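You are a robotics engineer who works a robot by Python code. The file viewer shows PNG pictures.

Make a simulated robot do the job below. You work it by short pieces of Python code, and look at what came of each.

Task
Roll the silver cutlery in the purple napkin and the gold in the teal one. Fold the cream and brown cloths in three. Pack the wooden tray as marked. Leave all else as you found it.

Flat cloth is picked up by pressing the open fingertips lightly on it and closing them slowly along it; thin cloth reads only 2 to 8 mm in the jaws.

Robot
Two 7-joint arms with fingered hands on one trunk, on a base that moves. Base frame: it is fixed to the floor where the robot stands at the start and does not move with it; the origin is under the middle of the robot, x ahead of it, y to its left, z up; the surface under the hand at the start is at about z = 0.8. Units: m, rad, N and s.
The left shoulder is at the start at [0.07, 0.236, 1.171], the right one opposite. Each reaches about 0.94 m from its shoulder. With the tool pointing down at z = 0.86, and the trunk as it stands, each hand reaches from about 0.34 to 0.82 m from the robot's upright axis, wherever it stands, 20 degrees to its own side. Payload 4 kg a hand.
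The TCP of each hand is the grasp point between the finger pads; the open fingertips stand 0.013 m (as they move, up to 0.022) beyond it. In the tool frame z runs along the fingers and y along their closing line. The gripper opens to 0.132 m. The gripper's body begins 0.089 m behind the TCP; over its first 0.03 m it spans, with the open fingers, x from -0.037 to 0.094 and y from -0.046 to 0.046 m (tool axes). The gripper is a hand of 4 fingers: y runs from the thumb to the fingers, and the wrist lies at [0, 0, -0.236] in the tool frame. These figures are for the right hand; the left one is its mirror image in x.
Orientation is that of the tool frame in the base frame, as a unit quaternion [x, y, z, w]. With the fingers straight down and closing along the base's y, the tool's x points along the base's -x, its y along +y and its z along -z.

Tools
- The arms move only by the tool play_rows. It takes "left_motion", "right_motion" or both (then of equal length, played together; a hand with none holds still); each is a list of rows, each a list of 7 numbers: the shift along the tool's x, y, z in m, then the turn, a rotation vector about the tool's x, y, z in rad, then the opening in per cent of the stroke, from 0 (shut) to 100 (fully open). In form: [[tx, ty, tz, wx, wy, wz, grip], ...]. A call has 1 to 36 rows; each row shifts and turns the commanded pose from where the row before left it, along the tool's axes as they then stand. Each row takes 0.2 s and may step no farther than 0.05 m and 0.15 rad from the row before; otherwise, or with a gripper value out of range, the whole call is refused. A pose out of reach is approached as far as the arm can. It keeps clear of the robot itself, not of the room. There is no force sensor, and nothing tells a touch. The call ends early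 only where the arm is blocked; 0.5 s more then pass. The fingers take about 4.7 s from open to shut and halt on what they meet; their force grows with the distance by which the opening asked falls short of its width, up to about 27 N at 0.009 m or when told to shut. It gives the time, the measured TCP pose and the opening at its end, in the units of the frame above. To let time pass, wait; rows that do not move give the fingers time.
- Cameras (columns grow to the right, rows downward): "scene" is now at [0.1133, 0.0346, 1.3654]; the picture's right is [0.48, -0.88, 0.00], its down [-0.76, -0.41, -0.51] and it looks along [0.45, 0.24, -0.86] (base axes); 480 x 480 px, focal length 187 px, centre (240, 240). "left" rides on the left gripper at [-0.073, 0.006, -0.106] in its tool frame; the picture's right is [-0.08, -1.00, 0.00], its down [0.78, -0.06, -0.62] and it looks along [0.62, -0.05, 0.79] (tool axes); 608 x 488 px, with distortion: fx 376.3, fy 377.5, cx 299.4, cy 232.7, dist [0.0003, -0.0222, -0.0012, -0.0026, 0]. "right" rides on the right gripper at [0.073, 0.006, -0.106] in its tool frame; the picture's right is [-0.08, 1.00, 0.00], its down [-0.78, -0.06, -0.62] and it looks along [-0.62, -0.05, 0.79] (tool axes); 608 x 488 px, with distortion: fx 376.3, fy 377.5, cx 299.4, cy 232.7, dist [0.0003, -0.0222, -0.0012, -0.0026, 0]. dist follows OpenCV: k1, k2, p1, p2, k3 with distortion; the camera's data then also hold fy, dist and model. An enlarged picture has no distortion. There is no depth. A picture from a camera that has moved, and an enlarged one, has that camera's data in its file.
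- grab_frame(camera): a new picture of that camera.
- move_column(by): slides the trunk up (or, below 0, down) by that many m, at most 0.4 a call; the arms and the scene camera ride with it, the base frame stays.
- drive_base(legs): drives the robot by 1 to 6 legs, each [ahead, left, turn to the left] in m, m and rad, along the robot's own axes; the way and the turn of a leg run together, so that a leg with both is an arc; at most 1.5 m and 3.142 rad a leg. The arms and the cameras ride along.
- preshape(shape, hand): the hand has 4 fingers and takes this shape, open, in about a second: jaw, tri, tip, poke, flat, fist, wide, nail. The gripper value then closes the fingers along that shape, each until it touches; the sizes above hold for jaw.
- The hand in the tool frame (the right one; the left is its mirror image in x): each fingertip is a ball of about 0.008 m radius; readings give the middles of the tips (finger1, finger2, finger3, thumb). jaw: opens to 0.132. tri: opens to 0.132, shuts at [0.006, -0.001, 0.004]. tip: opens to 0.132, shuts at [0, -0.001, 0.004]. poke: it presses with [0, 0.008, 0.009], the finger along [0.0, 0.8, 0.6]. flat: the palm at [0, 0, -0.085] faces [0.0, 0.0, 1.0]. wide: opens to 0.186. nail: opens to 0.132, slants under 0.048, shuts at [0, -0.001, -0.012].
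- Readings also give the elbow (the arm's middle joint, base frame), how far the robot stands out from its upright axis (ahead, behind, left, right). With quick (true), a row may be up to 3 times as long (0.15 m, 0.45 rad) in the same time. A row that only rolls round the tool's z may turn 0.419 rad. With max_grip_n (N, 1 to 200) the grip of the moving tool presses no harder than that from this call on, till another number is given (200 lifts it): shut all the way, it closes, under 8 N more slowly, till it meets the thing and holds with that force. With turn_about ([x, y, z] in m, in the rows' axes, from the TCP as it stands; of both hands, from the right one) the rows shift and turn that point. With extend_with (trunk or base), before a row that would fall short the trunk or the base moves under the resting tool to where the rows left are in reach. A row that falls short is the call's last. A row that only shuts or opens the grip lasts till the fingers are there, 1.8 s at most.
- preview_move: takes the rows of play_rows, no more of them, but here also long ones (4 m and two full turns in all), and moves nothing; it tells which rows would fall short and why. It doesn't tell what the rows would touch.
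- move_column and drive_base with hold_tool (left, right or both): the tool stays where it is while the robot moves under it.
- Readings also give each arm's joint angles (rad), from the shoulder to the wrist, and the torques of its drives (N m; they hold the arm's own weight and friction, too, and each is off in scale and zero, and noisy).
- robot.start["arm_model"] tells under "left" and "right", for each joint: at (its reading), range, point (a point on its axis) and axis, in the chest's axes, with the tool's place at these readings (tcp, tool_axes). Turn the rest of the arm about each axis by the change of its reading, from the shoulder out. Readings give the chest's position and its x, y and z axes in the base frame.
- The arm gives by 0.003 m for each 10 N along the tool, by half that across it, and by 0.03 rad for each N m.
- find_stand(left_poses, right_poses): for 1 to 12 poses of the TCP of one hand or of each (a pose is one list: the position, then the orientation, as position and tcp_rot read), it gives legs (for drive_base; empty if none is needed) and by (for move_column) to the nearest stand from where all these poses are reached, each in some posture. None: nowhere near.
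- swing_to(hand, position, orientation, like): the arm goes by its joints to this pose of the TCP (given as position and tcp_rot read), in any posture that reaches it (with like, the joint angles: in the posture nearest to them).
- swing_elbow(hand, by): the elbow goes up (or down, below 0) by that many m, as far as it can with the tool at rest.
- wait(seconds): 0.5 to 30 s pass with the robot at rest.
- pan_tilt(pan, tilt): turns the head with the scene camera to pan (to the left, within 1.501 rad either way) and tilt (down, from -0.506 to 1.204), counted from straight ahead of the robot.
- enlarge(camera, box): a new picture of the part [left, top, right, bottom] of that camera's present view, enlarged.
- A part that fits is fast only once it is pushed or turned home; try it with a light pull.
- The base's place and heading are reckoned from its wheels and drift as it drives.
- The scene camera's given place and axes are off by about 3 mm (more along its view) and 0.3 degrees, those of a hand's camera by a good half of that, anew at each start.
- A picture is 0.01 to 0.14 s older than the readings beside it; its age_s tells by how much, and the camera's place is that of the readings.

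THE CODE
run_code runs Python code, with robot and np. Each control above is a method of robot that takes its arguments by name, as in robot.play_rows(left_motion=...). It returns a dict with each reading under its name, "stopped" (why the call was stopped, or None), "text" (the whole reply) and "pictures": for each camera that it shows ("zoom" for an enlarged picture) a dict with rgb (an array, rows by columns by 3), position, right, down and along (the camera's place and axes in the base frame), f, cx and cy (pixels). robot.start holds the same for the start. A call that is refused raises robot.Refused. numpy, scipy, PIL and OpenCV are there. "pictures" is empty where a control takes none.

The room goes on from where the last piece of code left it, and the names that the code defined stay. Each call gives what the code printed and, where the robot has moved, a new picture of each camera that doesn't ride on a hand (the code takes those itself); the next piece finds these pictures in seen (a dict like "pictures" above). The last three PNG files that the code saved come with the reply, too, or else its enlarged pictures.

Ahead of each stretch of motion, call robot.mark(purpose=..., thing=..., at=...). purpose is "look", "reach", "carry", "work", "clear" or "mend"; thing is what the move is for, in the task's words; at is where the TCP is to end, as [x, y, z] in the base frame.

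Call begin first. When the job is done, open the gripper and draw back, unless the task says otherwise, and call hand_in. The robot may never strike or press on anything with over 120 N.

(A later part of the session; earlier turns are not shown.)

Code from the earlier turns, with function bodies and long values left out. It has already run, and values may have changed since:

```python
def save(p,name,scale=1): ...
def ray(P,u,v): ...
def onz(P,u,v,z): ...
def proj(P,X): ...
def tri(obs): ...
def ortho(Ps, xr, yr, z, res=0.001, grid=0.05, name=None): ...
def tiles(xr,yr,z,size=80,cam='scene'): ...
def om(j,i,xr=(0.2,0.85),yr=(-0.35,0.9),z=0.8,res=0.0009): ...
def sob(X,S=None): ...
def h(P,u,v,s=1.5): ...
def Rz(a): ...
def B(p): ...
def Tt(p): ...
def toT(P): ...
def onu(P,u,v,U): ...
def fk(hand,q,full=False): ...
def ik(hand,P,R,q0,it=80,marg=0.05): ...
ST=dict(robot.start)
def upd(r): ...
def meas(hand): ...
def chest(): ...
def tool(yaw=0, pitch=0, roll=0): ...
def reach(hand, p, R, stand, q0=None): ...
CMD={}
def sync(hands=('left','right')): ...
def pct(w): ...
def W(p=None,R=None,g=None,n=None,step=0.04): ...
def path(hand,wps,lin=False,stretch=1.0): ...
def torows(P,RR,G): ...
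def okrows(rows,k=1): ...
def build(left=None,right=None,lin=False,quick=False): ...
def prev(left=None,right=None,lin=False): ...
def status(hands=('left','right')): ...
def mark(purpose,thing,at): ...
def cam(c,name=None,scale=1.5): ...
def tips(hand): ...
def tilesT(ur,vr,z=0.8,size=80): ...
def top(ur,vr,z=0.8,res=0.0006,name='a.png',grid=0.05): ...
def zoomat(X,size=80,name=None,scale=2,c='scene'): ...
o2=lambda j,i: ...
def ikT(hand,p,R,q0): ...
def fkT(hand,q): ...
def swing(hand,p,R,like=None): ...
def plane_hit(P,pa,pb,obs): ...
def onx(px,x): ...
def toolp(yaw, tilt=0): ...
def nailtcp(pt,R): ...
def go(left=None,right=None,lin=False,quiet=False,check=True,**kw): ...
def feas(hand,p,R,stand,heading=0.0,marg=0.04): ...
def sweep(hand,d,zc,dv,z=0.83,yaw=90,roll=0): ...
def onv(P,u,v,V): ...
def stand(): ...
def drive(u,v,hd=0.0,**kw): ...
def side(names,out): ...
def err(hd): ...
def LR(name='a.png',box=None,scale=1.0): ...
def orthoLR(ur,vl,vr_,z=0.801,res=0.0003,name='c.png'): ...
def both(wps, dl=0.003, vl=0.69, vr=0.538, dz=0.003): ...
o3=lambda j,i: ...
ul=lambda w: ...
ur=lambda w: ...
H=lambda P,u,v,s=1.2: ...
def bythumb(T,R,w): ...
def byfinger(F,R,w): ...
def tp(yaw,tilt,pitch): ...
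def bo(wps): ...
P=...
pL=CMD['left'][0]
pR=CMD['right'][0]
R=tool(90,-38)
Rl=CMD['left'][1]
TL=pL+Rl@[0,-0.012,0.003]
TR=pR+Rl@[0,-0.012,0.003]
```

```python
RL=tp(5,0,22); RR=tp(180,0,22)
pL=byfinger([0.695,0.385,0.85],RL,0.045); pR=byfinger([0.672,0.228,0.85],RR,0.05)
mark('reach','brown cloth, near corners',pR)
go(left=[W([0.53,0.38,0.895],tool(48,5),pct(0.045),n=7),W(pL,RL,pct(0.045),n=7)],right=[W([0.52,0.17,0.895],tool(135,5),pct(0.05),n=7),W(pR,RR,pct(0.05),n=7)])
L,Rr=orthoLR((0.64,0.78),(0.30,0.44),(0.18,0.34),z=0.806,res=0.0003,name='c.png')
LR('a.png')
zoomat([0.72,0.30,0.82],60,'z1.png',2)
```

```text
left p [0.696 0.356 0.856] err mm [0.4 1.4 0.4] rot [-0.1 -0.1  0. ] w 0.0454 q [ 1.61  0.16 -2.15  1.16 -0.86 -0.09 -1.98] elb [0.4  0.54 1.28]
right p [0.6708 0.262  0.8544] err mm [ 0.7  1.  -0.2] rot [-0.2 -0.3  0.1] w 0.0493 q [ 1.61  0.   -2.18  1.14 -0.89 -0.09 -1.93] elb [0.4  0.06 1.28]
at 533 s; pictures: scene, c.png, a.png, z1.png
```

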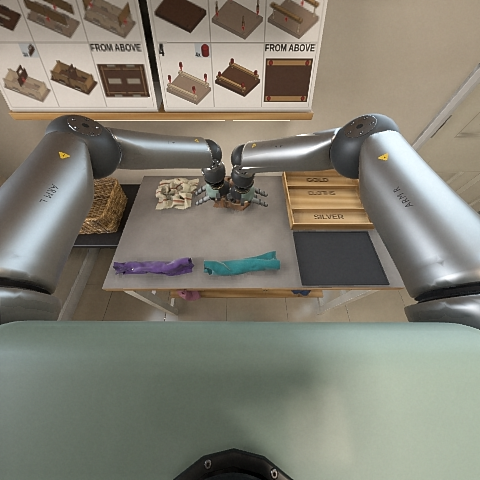

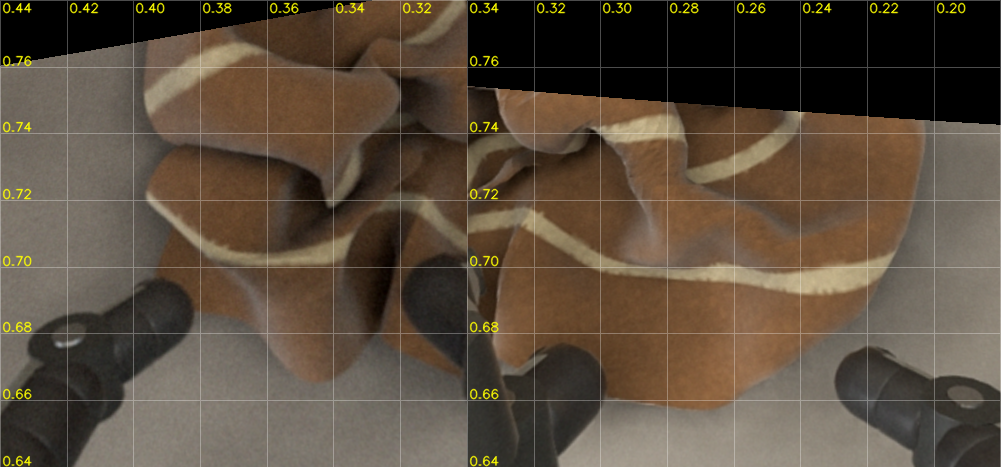

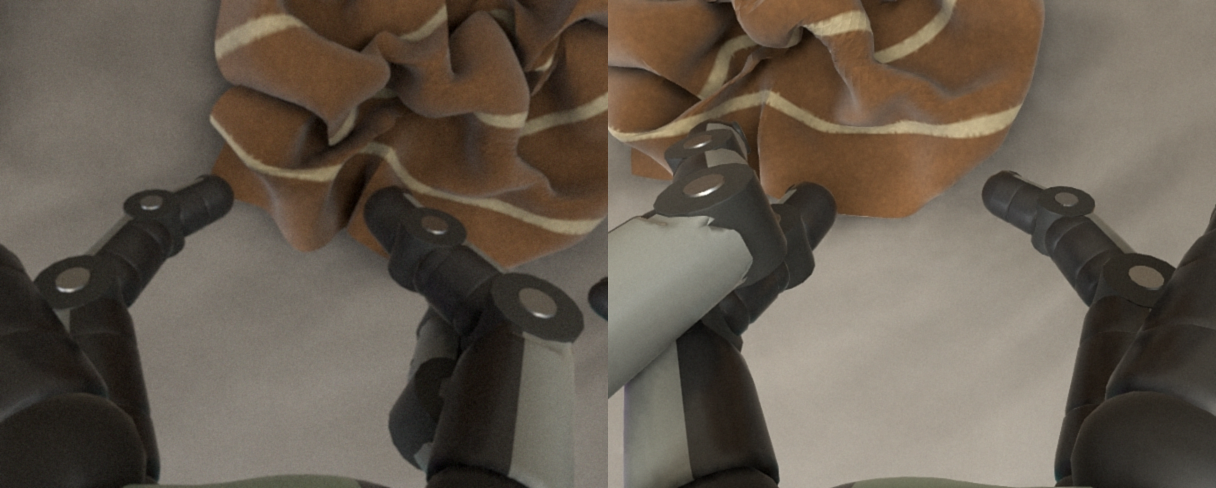

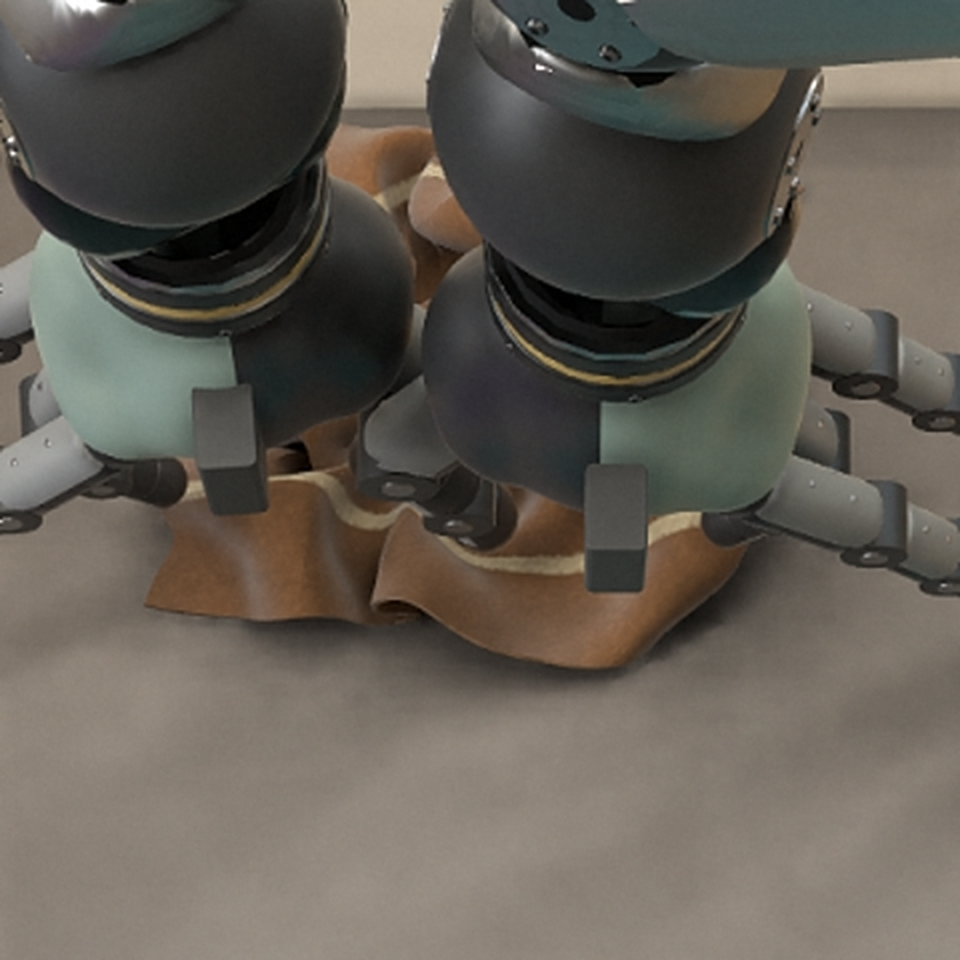

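```python
RL=tp(6,0,20); w=0.03
pL=byfinger([0.694,0.386,0.8085],RL,w)
pR=byfinger([0.668,0.20,0.85],RR,0.045)
mark('work','brown cloth, pinch the near left corner',pL)
go(left=[W(pL+[0,0,0.02],RL,pct(w),n=4),W(pL,RL,n=3)],right=[W(pR,RR,pct(0.045),n=4)])
print(tips('left').round(4))
P0=cam('left','r1.png',1.0)
go(left=[W(pL+RL@[0,-0.004,0],RL,0,n=7),W(n=2)],lin=True)
P1=cam('left','r2.png',1.0)
go(left=[W(CMD['left'][0]+[-0.012,0.015,0.025],RL,n=3)])
P2=cam('left','r3.png',1.0)
side(['r1.png','r2.png','r3.png'],'a.png')
zoomat([0.72,0.30,0.82],60,'z1.png',2)
```

```text
left p [0.6949 0.3636 0.8166] err mm [0.4 0.4 2.6] rot [-0.1 -0.3  0.2] w 0.032 q [ 1.52  0.14 -2.14  1.05 -0.84 -0.07 -2.03] elb [0.4  0.53 1.25]
right p [0.666  0.2309 0.8548] err mm [-0.2  0.4  0.2] rot [-0.3 -0.2 -0. ] w 0.0464 q [ 1.64  0.09 -2.18  1.24 -0.87 -0.12 -1.94] elb [0.4  0.03 1.29]
[[0.7023 0.4663 0.8303]
 [0.694  0.386  0.8122]
 [0.6605 0.4617 0.8145]
 [0.698  0.3392 0.8147]]
left p [0.6956 0.3602 0.8159] err mm [0.7 1.  1.7] rot [-0.1 -0.2  0.1] w 0.0091 q [ 1.52  0.13 -2.14  1.03 -0.84 -0.06 -2.03] elb [0.4  0.53 1.25]
left p [0.6838 0.3746 0.8388] err mm [ 0.8  0.4 -0.4] rot [-0.3 -0.  -0.1] w 0.0067 q [ 1.58  0.22 -2.13  1.18 -0.87 -0.1  -2.  ] elb [0.4  0.56 1.27]
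at 540 s; pictures: scene, a.png, z1.png
```

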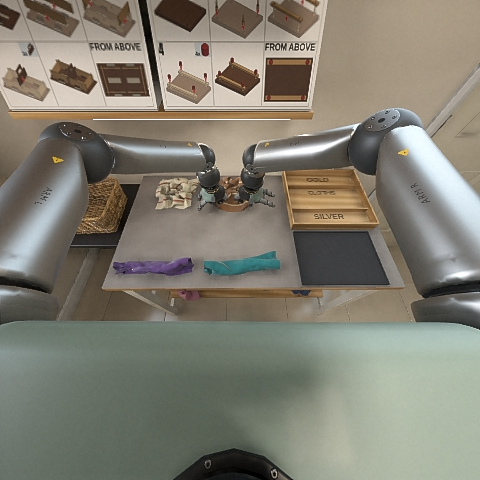

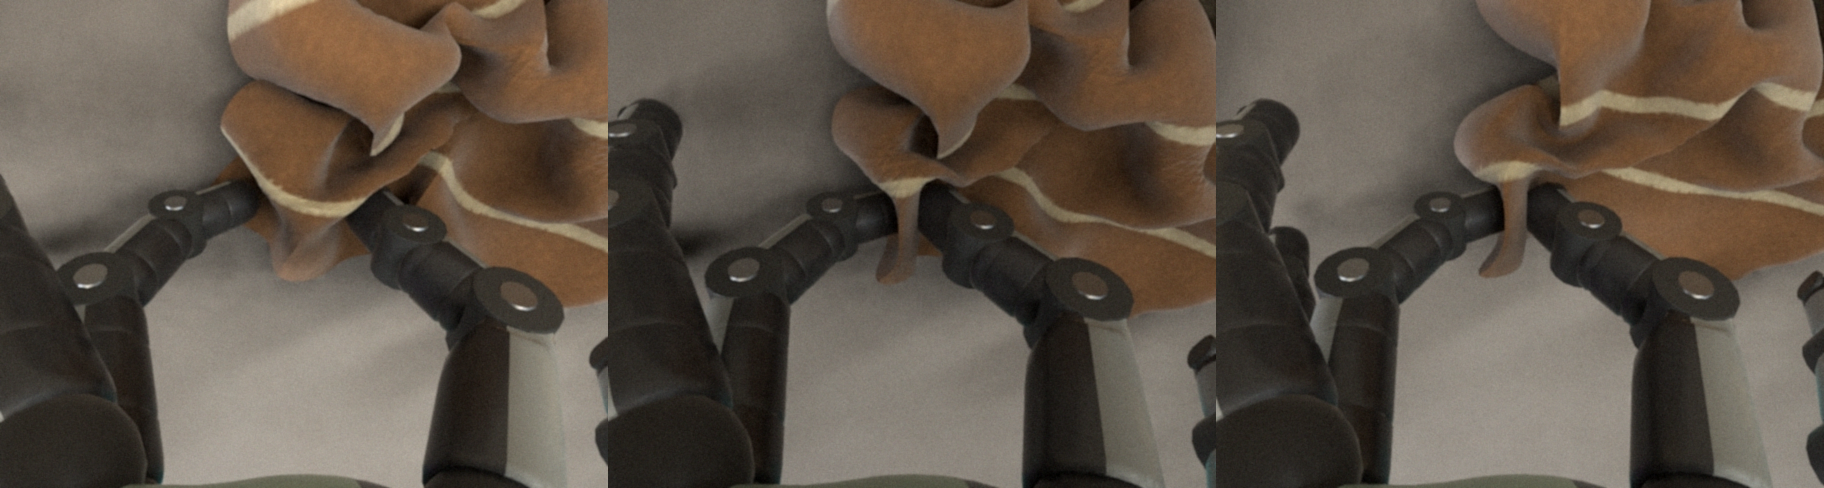

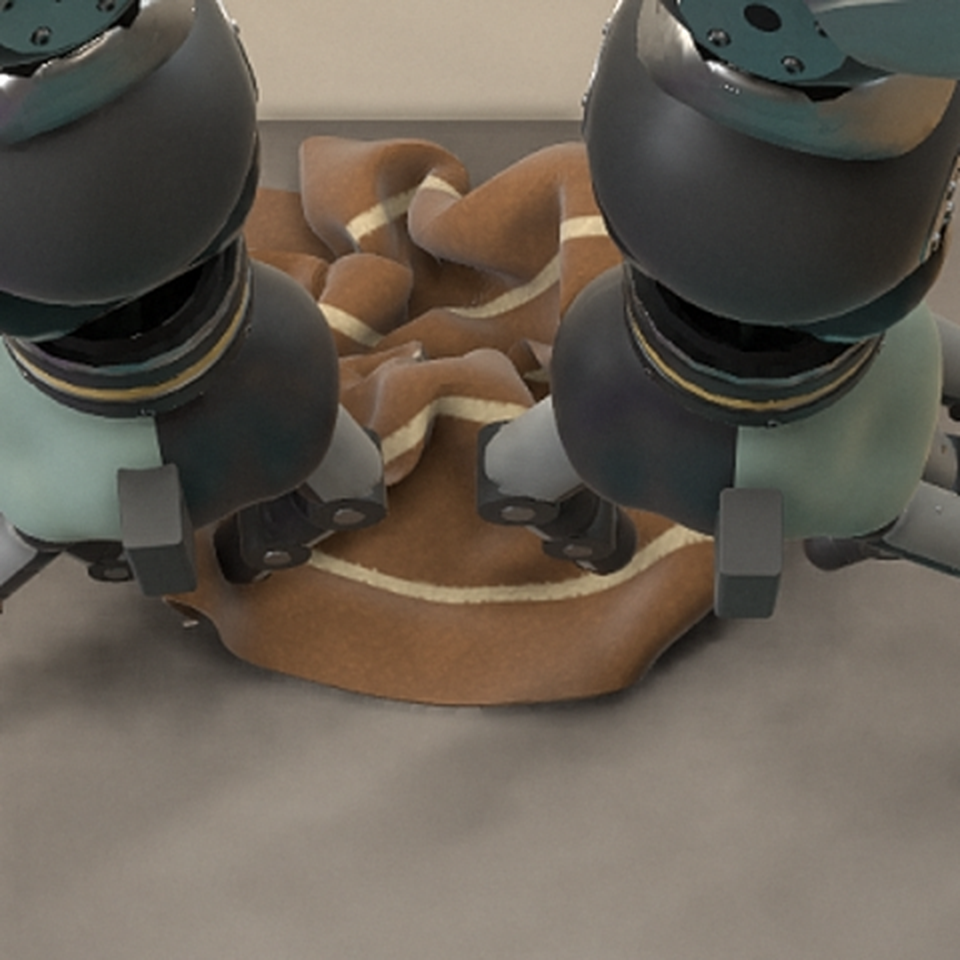

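```python
mark('work','brown cloth, shake it out',[0.55,0.42,0.99])
go(left=[W([0.62,0.40,0.90],tp(6,0,15),n=3),W([0.55,0.42,0.985],tp(6,0,10),n=5)],
   right=[W([0.63,0.17,0.88],tp(175,0,15),pct(0.05),n=3),W([0.57,0.14,0.90],tp(165,0,5),pct(0.055),n=5)])
zoomat([0.66,0.32,0.85],90,'z1.png',2)
LR('a.png')
```

```text
left p [0.55   0.4215 0.9848] err mm [ 0.   1.5 -0.2] rot [-0.4 -0.1  0. ] w 0.0048 q [ 1.89  0.54 -1.98  1.81 -1.21  0.04 -1.78] elb [0.36 0.66 1.37]
right p [0.5702 0.1405 0.9002] err mm [0.2 0.5 0.2] rot [ 0.1 -0.   0.1] w 0.0551 q [ 1.75  0.39 -2.09  1.55 -1.09  0.09 -1.72] elb [ 0.38 -0.07  1.33]
at 542 s; pictures: scene, z1.png, a.png
```

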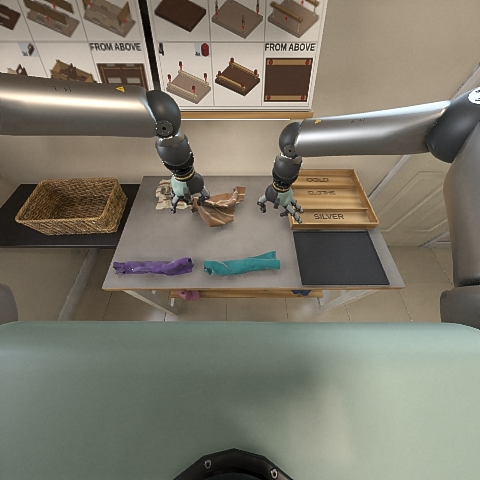

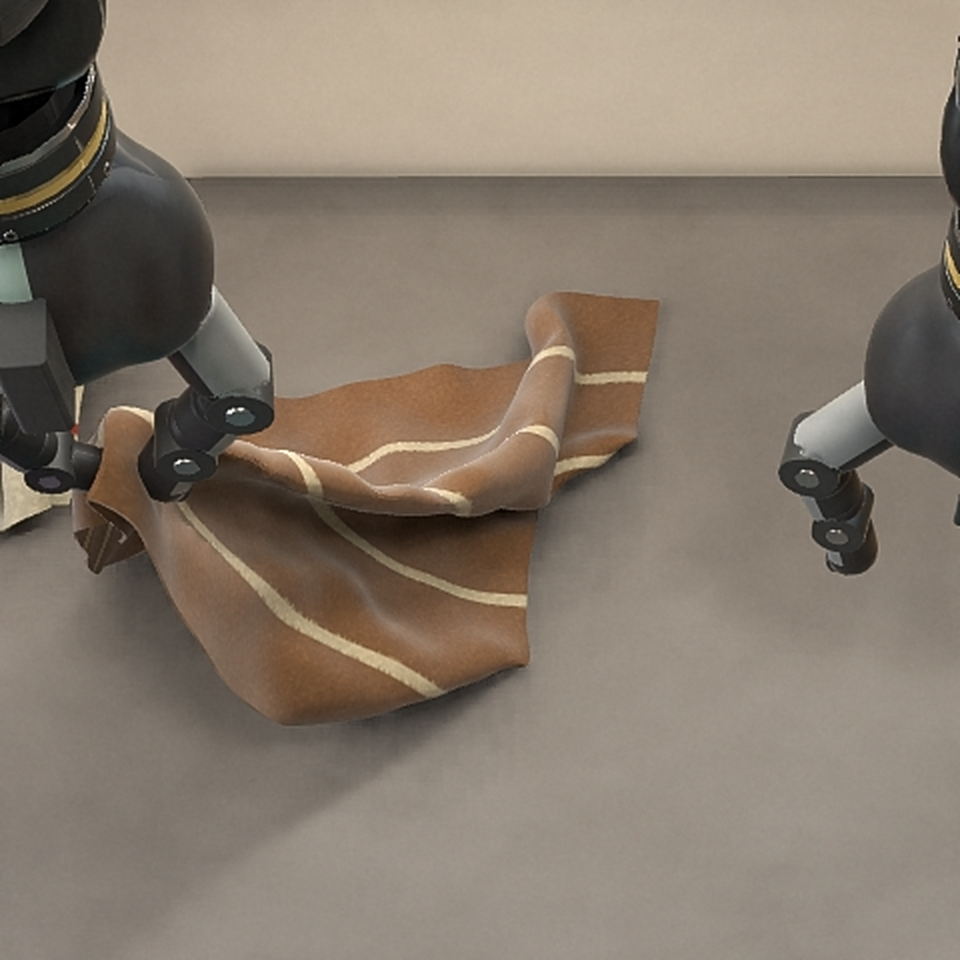

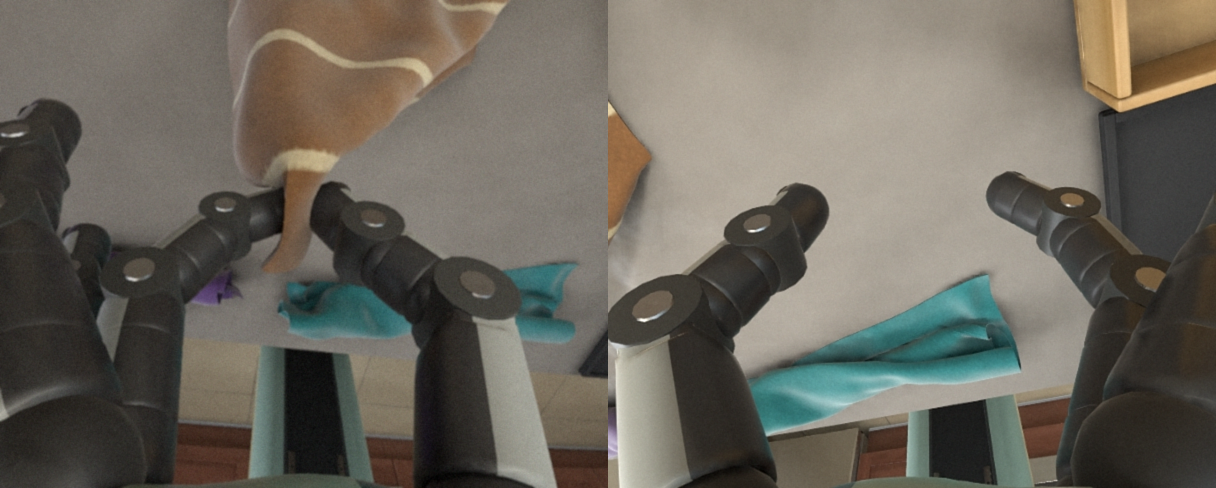

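```python
go(left=[W([0.535,0.42,1.065],tp(6,0,10),n=4)])
Zs=zoomat([0.60,0.34,0.88],90,'z1.png',2)
L=LR('a.png')
```

```text
left p [0.5353 0.4217 1.0651] err mm [0.3 1.7 0.1] rot [-0.3 -0.1 -0.1] w 0.0047 q [ 2.09  0.55 -1.99  1.88 -1.25  0.21 -1.73] elb [0.33 0.66 1.43]
at 547 s; pictures: scene, z1.png, a.png
```

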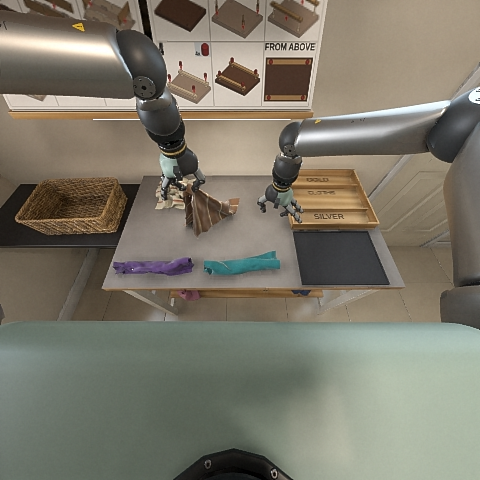

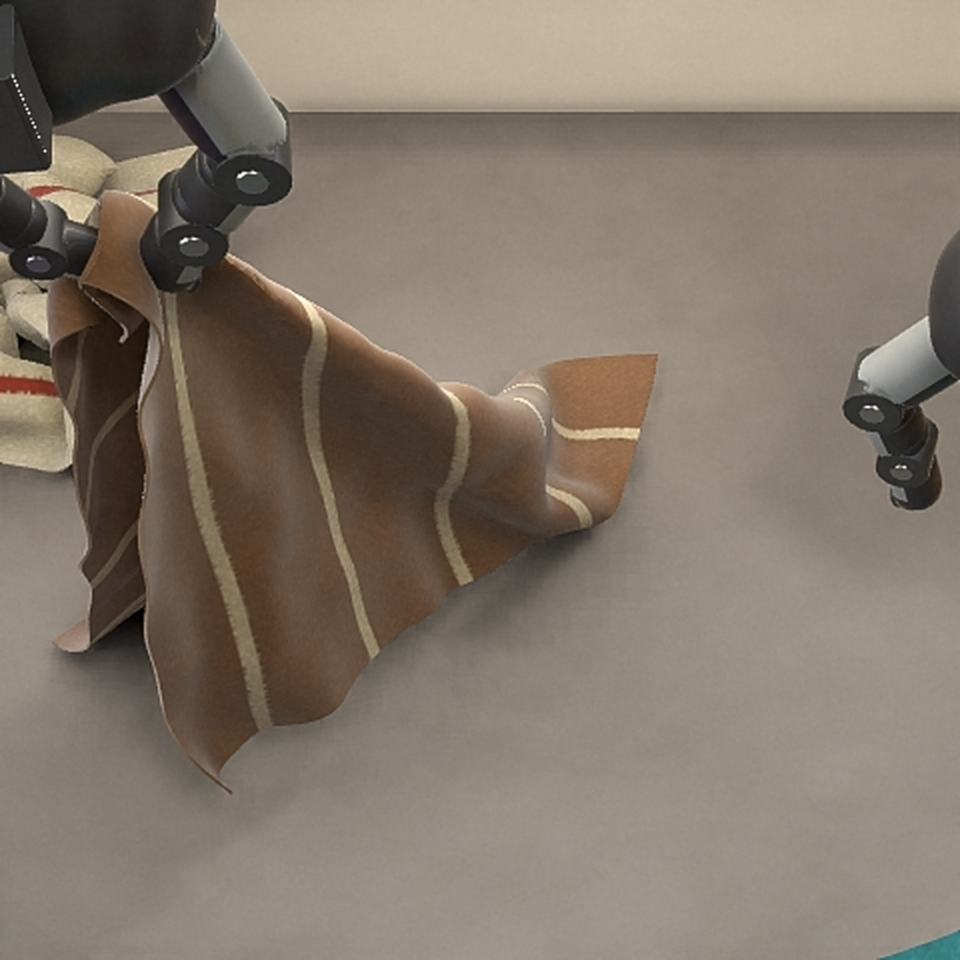

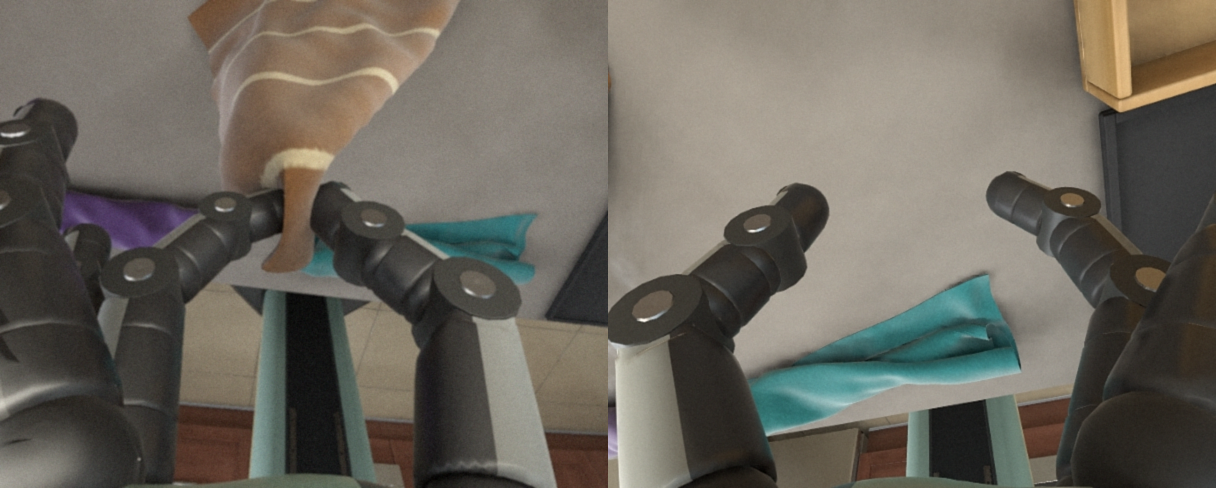

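```python
for z in (0.805,0.815,0.825,0.835,0.85): print(z,onz(Zs,115,396.5,z).round(3),onz(Zs,131,364,z).round(3),onz(Zs,80,352,z).round(3))
print('far right corner',onz(Zs,329,177,0.803).round(3),'far left',onz(Zs,26,321,0.803).round(3))
Z2=zoomat([0.53,0.39,0.83],36,'z1.png',2)
Lz=toT(robot.enlarge(camera='left',box=[200,0,500,240])['pictures']['zoom']); save(Lz,'l.png',1.6)
```

```text
0.805 [0.507 0.443 0.805] [0.538 0.433 0.805] [0.549 0.475 0.805]
0.815 [0.501 0.44  0.815] [0.531 0.431 0.815] [0.543 0.472 0.815]
0.825 [0.495 0.438 0.825] [0.525 0.428 0.825] [0.536 0.469 0.825]
0.835 [0.489 0.435 0.835] [0.518 0.426 0.835] [0.529 0.466 0.835]
0.85 [0.481 0.431 0.85 ] [0.509 0.422 0.85 ] [0.52  0.462 0.85 ]
far right corner [0.74  0.274 0.803] far left [0.581 0.524 0.803]
at 550 s; pictures: z1.png, l.png
```

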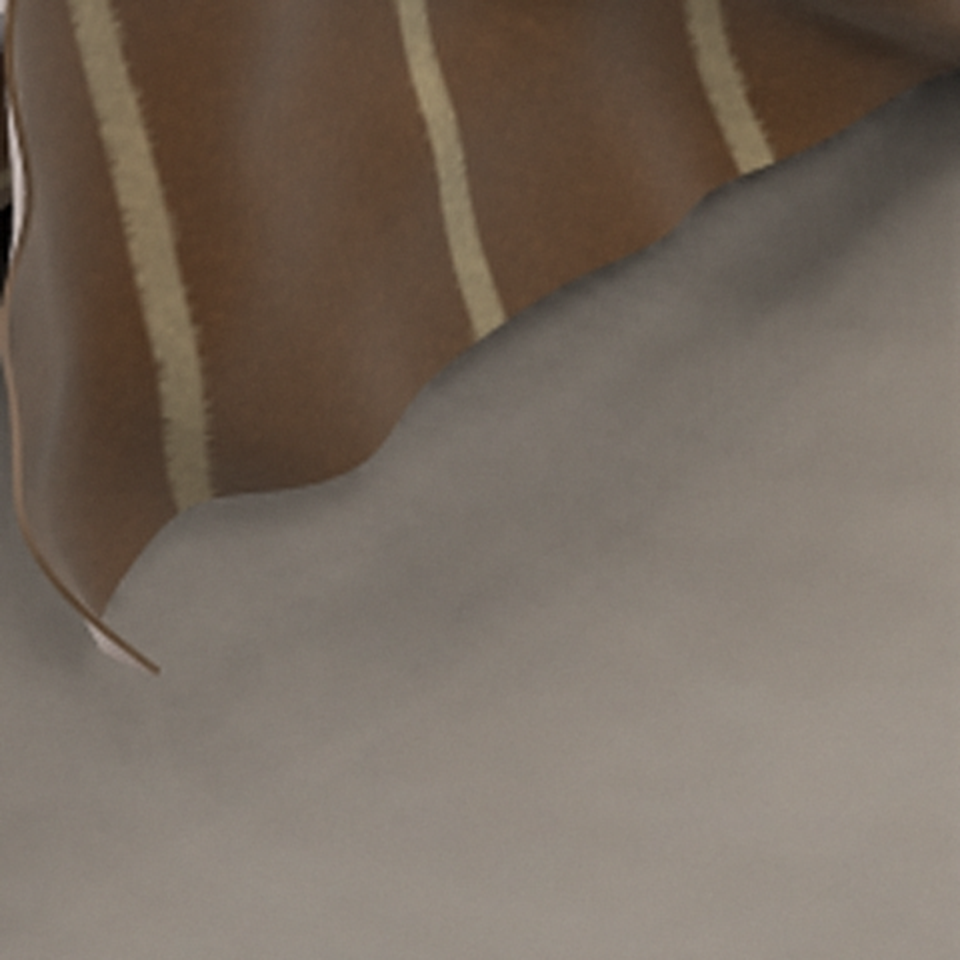

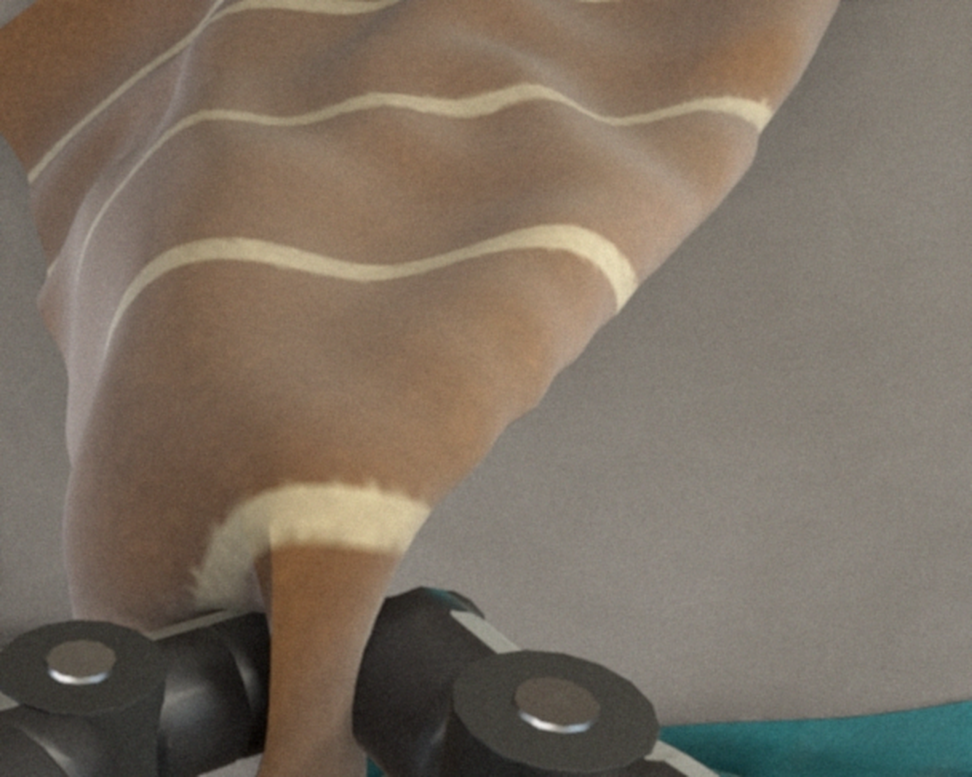

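```python
RR=tp(180,0,40)
mark('reach','brown cloth, near right corner',[0.49,0.35,0.86])
go(left=[W([0.535,0.34,1.095],tp(6,0,10),n=8)],
   right=[W([0.49,0.20,0.905],tp(172,0,22),pct(0.055),n=4),W([0.445,0.30,0.90],RR,pct(0.055),n=5)])
Zs=zoomat([0.52,0.34,0.88],90,'z1.png',2)
Rr=cam('right','r.png',2)
```

```text
left p [0.5346 0.3415 1.0955] err mm [-0.4  1.5  0.5] rot [-0.4  0.  -0.2] w 0.0047 q [ 2.14  0.33 -1.96  1.78 -1.24  0.32 -1.61] elb [0.35 0.59 1.46]
right p [0.4449 0.3009 0.8992] err mm [-0.1  0.9 -0.8] rot [-0.3 -0.  -0. ] w 0.0551 q [ 1.77 -0.25 -2.2   2.02 -1.35 -0.64 -0.8 ] elb [0.38 0.15 1.33]
at 553 s; pictures: scene, z1.png, r.png
```

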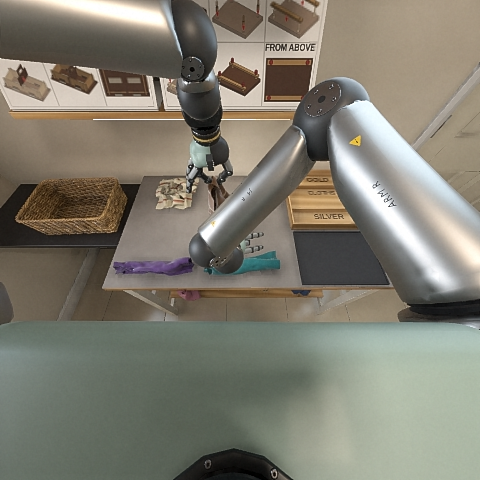

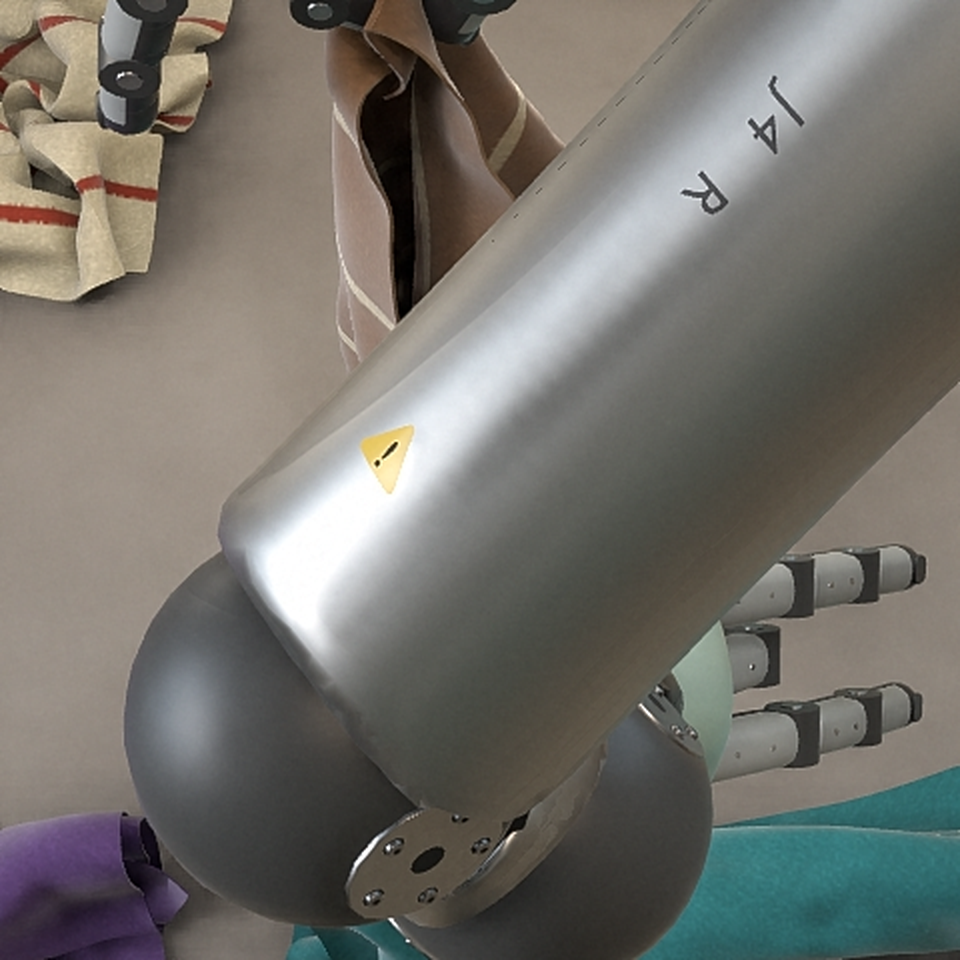

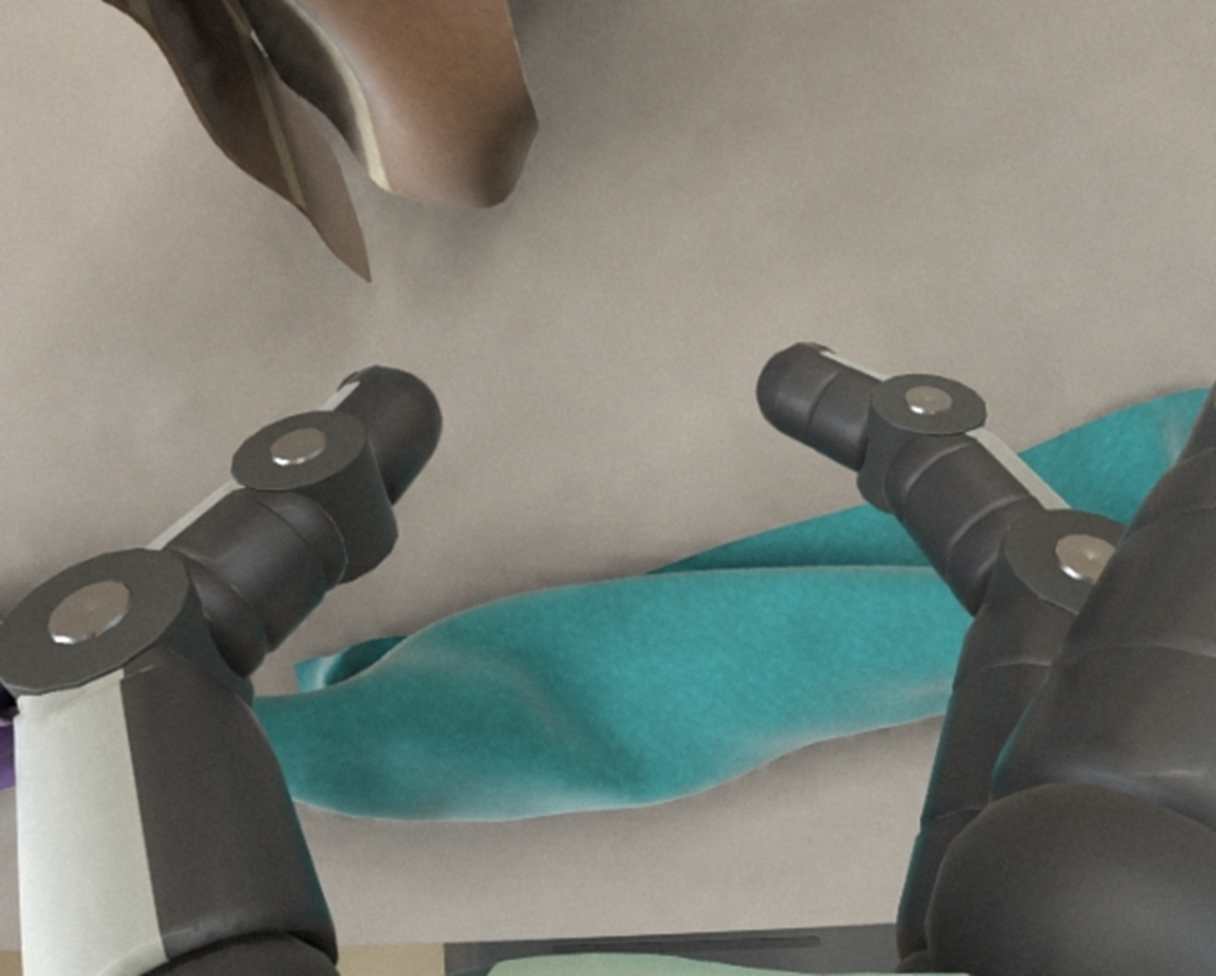

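```python
L=cam('left','l.png',2)
Rz_=toT(robot.enlarge(camera='right',box=[20,0,320,200])['pictures']['zoom']); save(Rz_,'r.png',1.6)
for nm,(x,y) in dict(tipL=(370,280),st=(380,187),c=(537,125),b=(495,205)).items():
    print(nm,[onz(Rr,x/2,y/2,z).round(3) for z in (0.82,0.84,0.86,0.88)])
print(Rr['position'],L['position'])
```

```text
tipL [array([0.496, 0.366, 0.82 ]), array([0.49, 0.36, 0.84]), array([0.484, 0.353, 0.86 ]), array([0.478, 0.346, 0.88 ])]
st [array([0.522, 0.362, 0.82 ]), array([0.514, 0.356, 0.84 ]), array([0.505, 0.35 , 0.86 ]), array([0.496, 0.343, 0.88 ])]
c [array([0.537, 0.317, 0.82 ]), array([0.527, 0.315, 0.84 ]), array([0.517, 0.313, 0.86 ]), array([0.506, 0.311, 0.88 ])]
b [array([0.515, 0.33 , 0.82 ]), array([0.507, 0.327, 0.84 ]), array([0.499, 0.323, 0.86 ]), array([0.491, 0.32 , 0.88 ])]
[0.43234886 0.29666031 1.0273    ] [0.58774701 0.35510914 1.2131    ]
at 556 s; pictures: l.png, r.png
```

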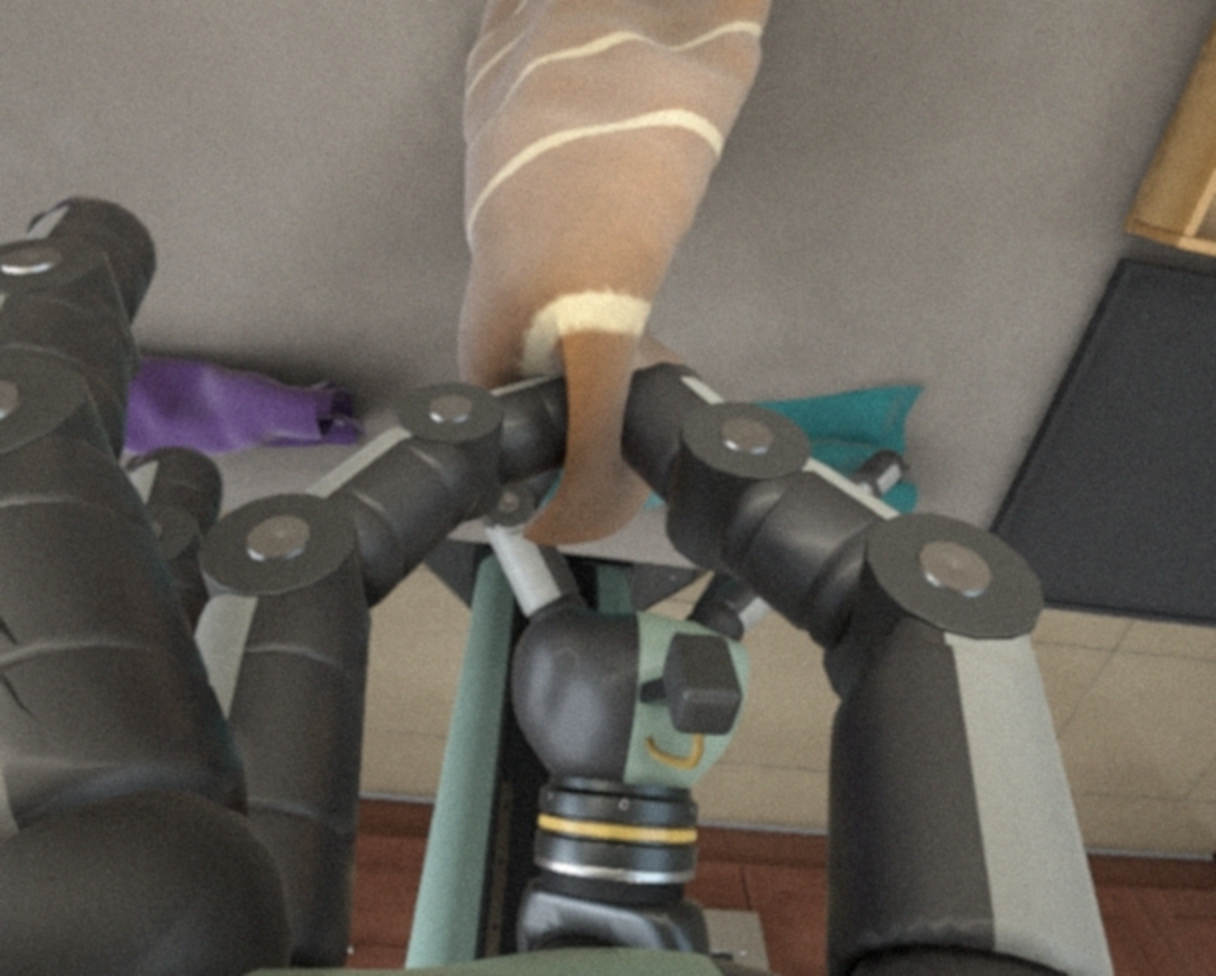

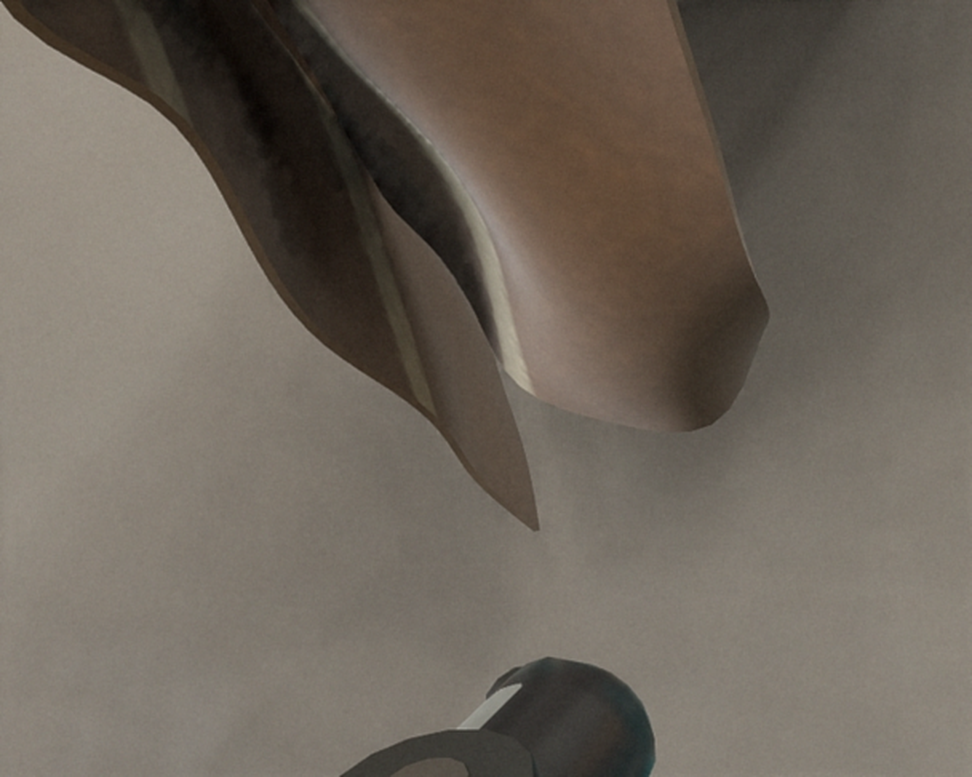

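```python
Ra=Rr
go(right=[W([0.452,0.338,0.876],RR,pct(0.04),n=4)])
Rb=cam('right','r.png',2)
```

```text
right p [0.4512 0.3389 0.876 ] err mm [-0.8  0.9 -0. ] rot [-0.3 -0.  -0. ] w 0.0397 q [ 1.71 -0.32 -2.21  1.85 -1.31 -0.63 -0.88] elb [0.37 0.17 1.31]
at 560 s; pictures: scene, r.png
```

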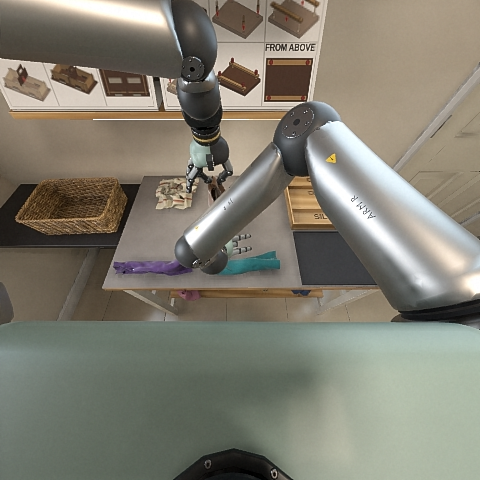

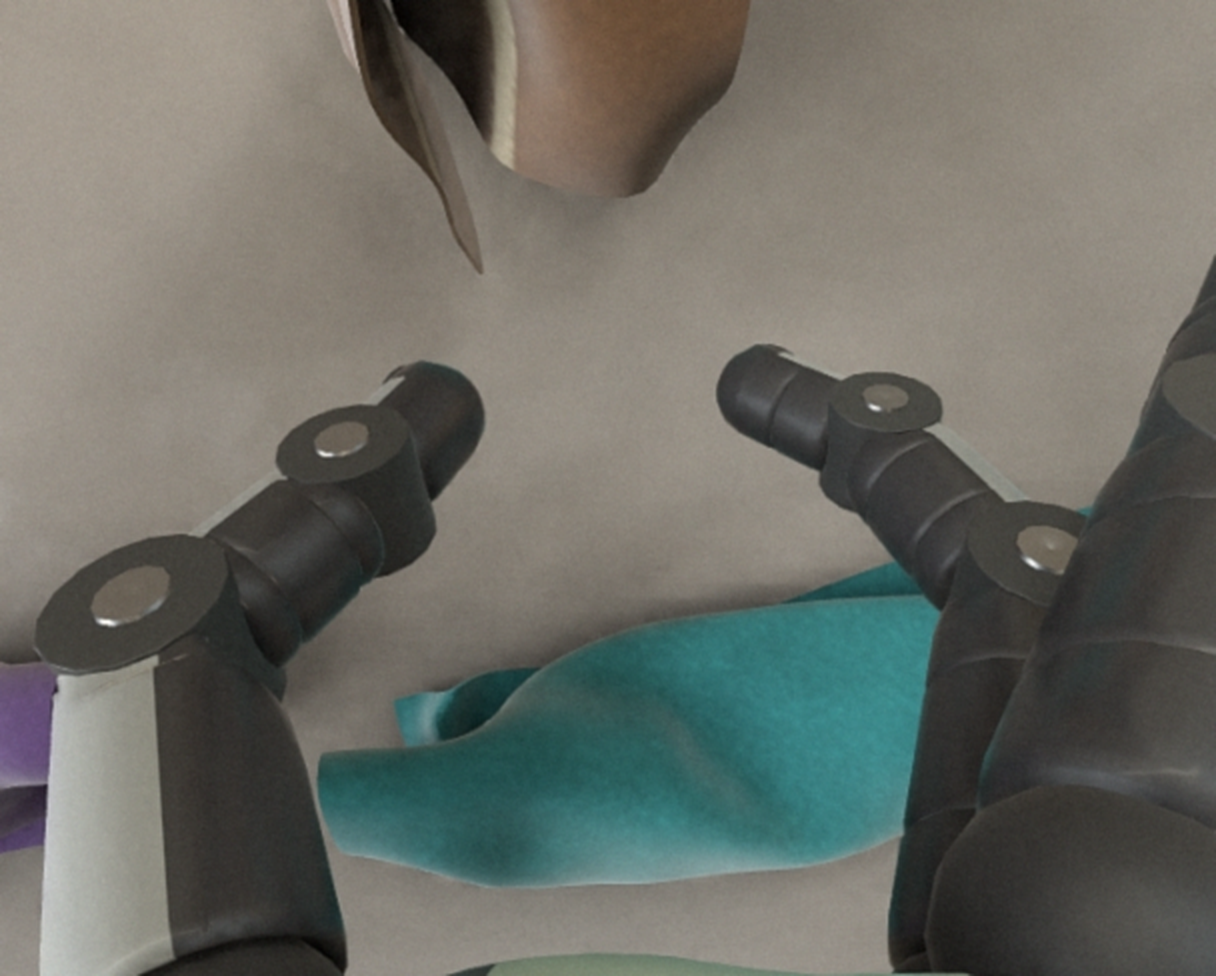

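```python
for nm,a,b in [('tip',(370,280),(481,273)),('stripeL',(302,210),(444,205)),('stripeR',(382,188),(506,165)),('cornerR',(537,125),(725,95)),('bot',(490,207),(632,196))]:
    print(nm,tri([h(Ra,*a,2),h(Rb,*b,2)]))
Rz_=toT(robot.enlarge(camera='right',box=[120,0,420,200])['pictures']['zoom']); save(Rz_,'r.png',1.6)
```

```text
tip (array([0.50037027, 0.37159512, 0.80474805]), [0.0005812869979327263, 0.0005812869979328366])
stripeL (array([0.4993768 , 0.36824454, 0.8588165 ]), [0.002100739867113142, 0.0021007398671132015])
stripeR (array([0.52010148, 0.3604562 , 0.82415716]), [0.00025799765048454187, 0.00025799765048452577])
cornerR (array([0.51351386, 0.31253736, 0.86364632]), [0.0011567956077222499, 0.0011567956077223368])
bot (array([0.51053877, 0.33033353, 0.82632043]), [0.0013597962758670522, 0.0013597962758670741])
at 563 s; pictures: r.png
```

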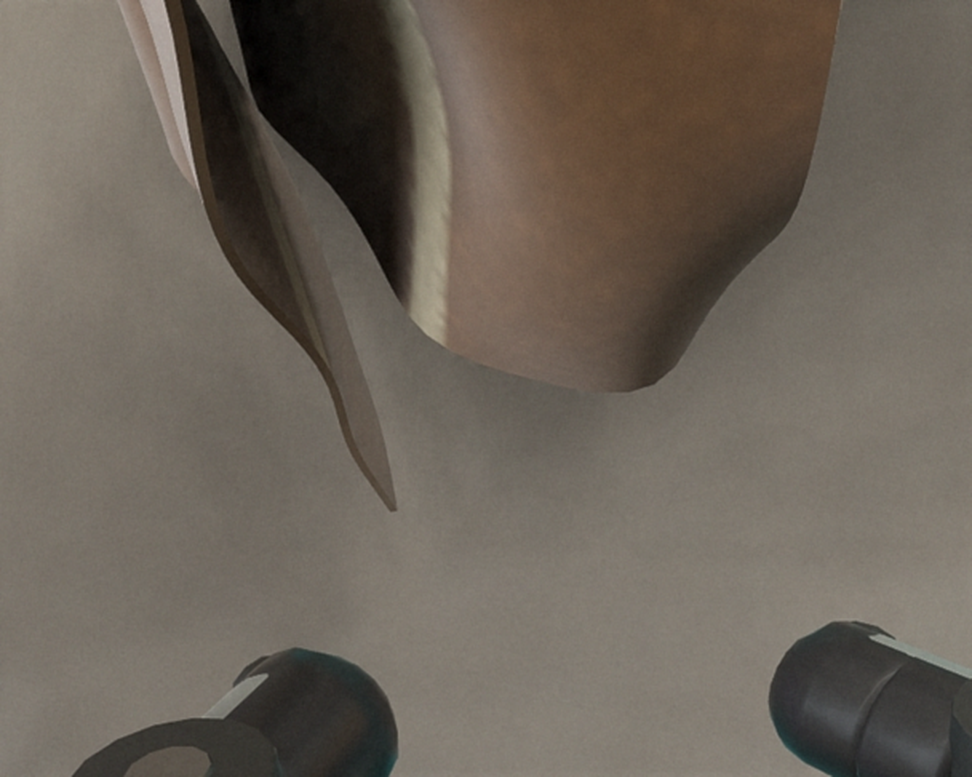

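```python
go(left=[W([0.535,0.325,1.13],tp(6,0,10),n=4)],right=[W([0.468,0.352,0.872],RR,pct(0.035),n=4)])
Rc=cam('right','r.png',2)
```

```text
left p [0.535  0.3267 1.1295] err mm [-0.   1.7 -0.5] rot [-0.4  0.1 -0.2] w 0.0047 q [ 2.22  0.28 -1.96  1.73 -1.24  0.4  -1.61] elb [0.33 0.58 1.48]
right p [0.4679 0.3525 0.8708] err mm [-0.1  0.5 -1.2] rot [-0.3 -0.  -0. ] w 0.0346 q [ 1.68 -0.32 -2.19  1.77 -1.29 -0.63 -0.97] elb [0.38 0.17 1.3 ]
at 566 s; pictures: scene, r.png
```

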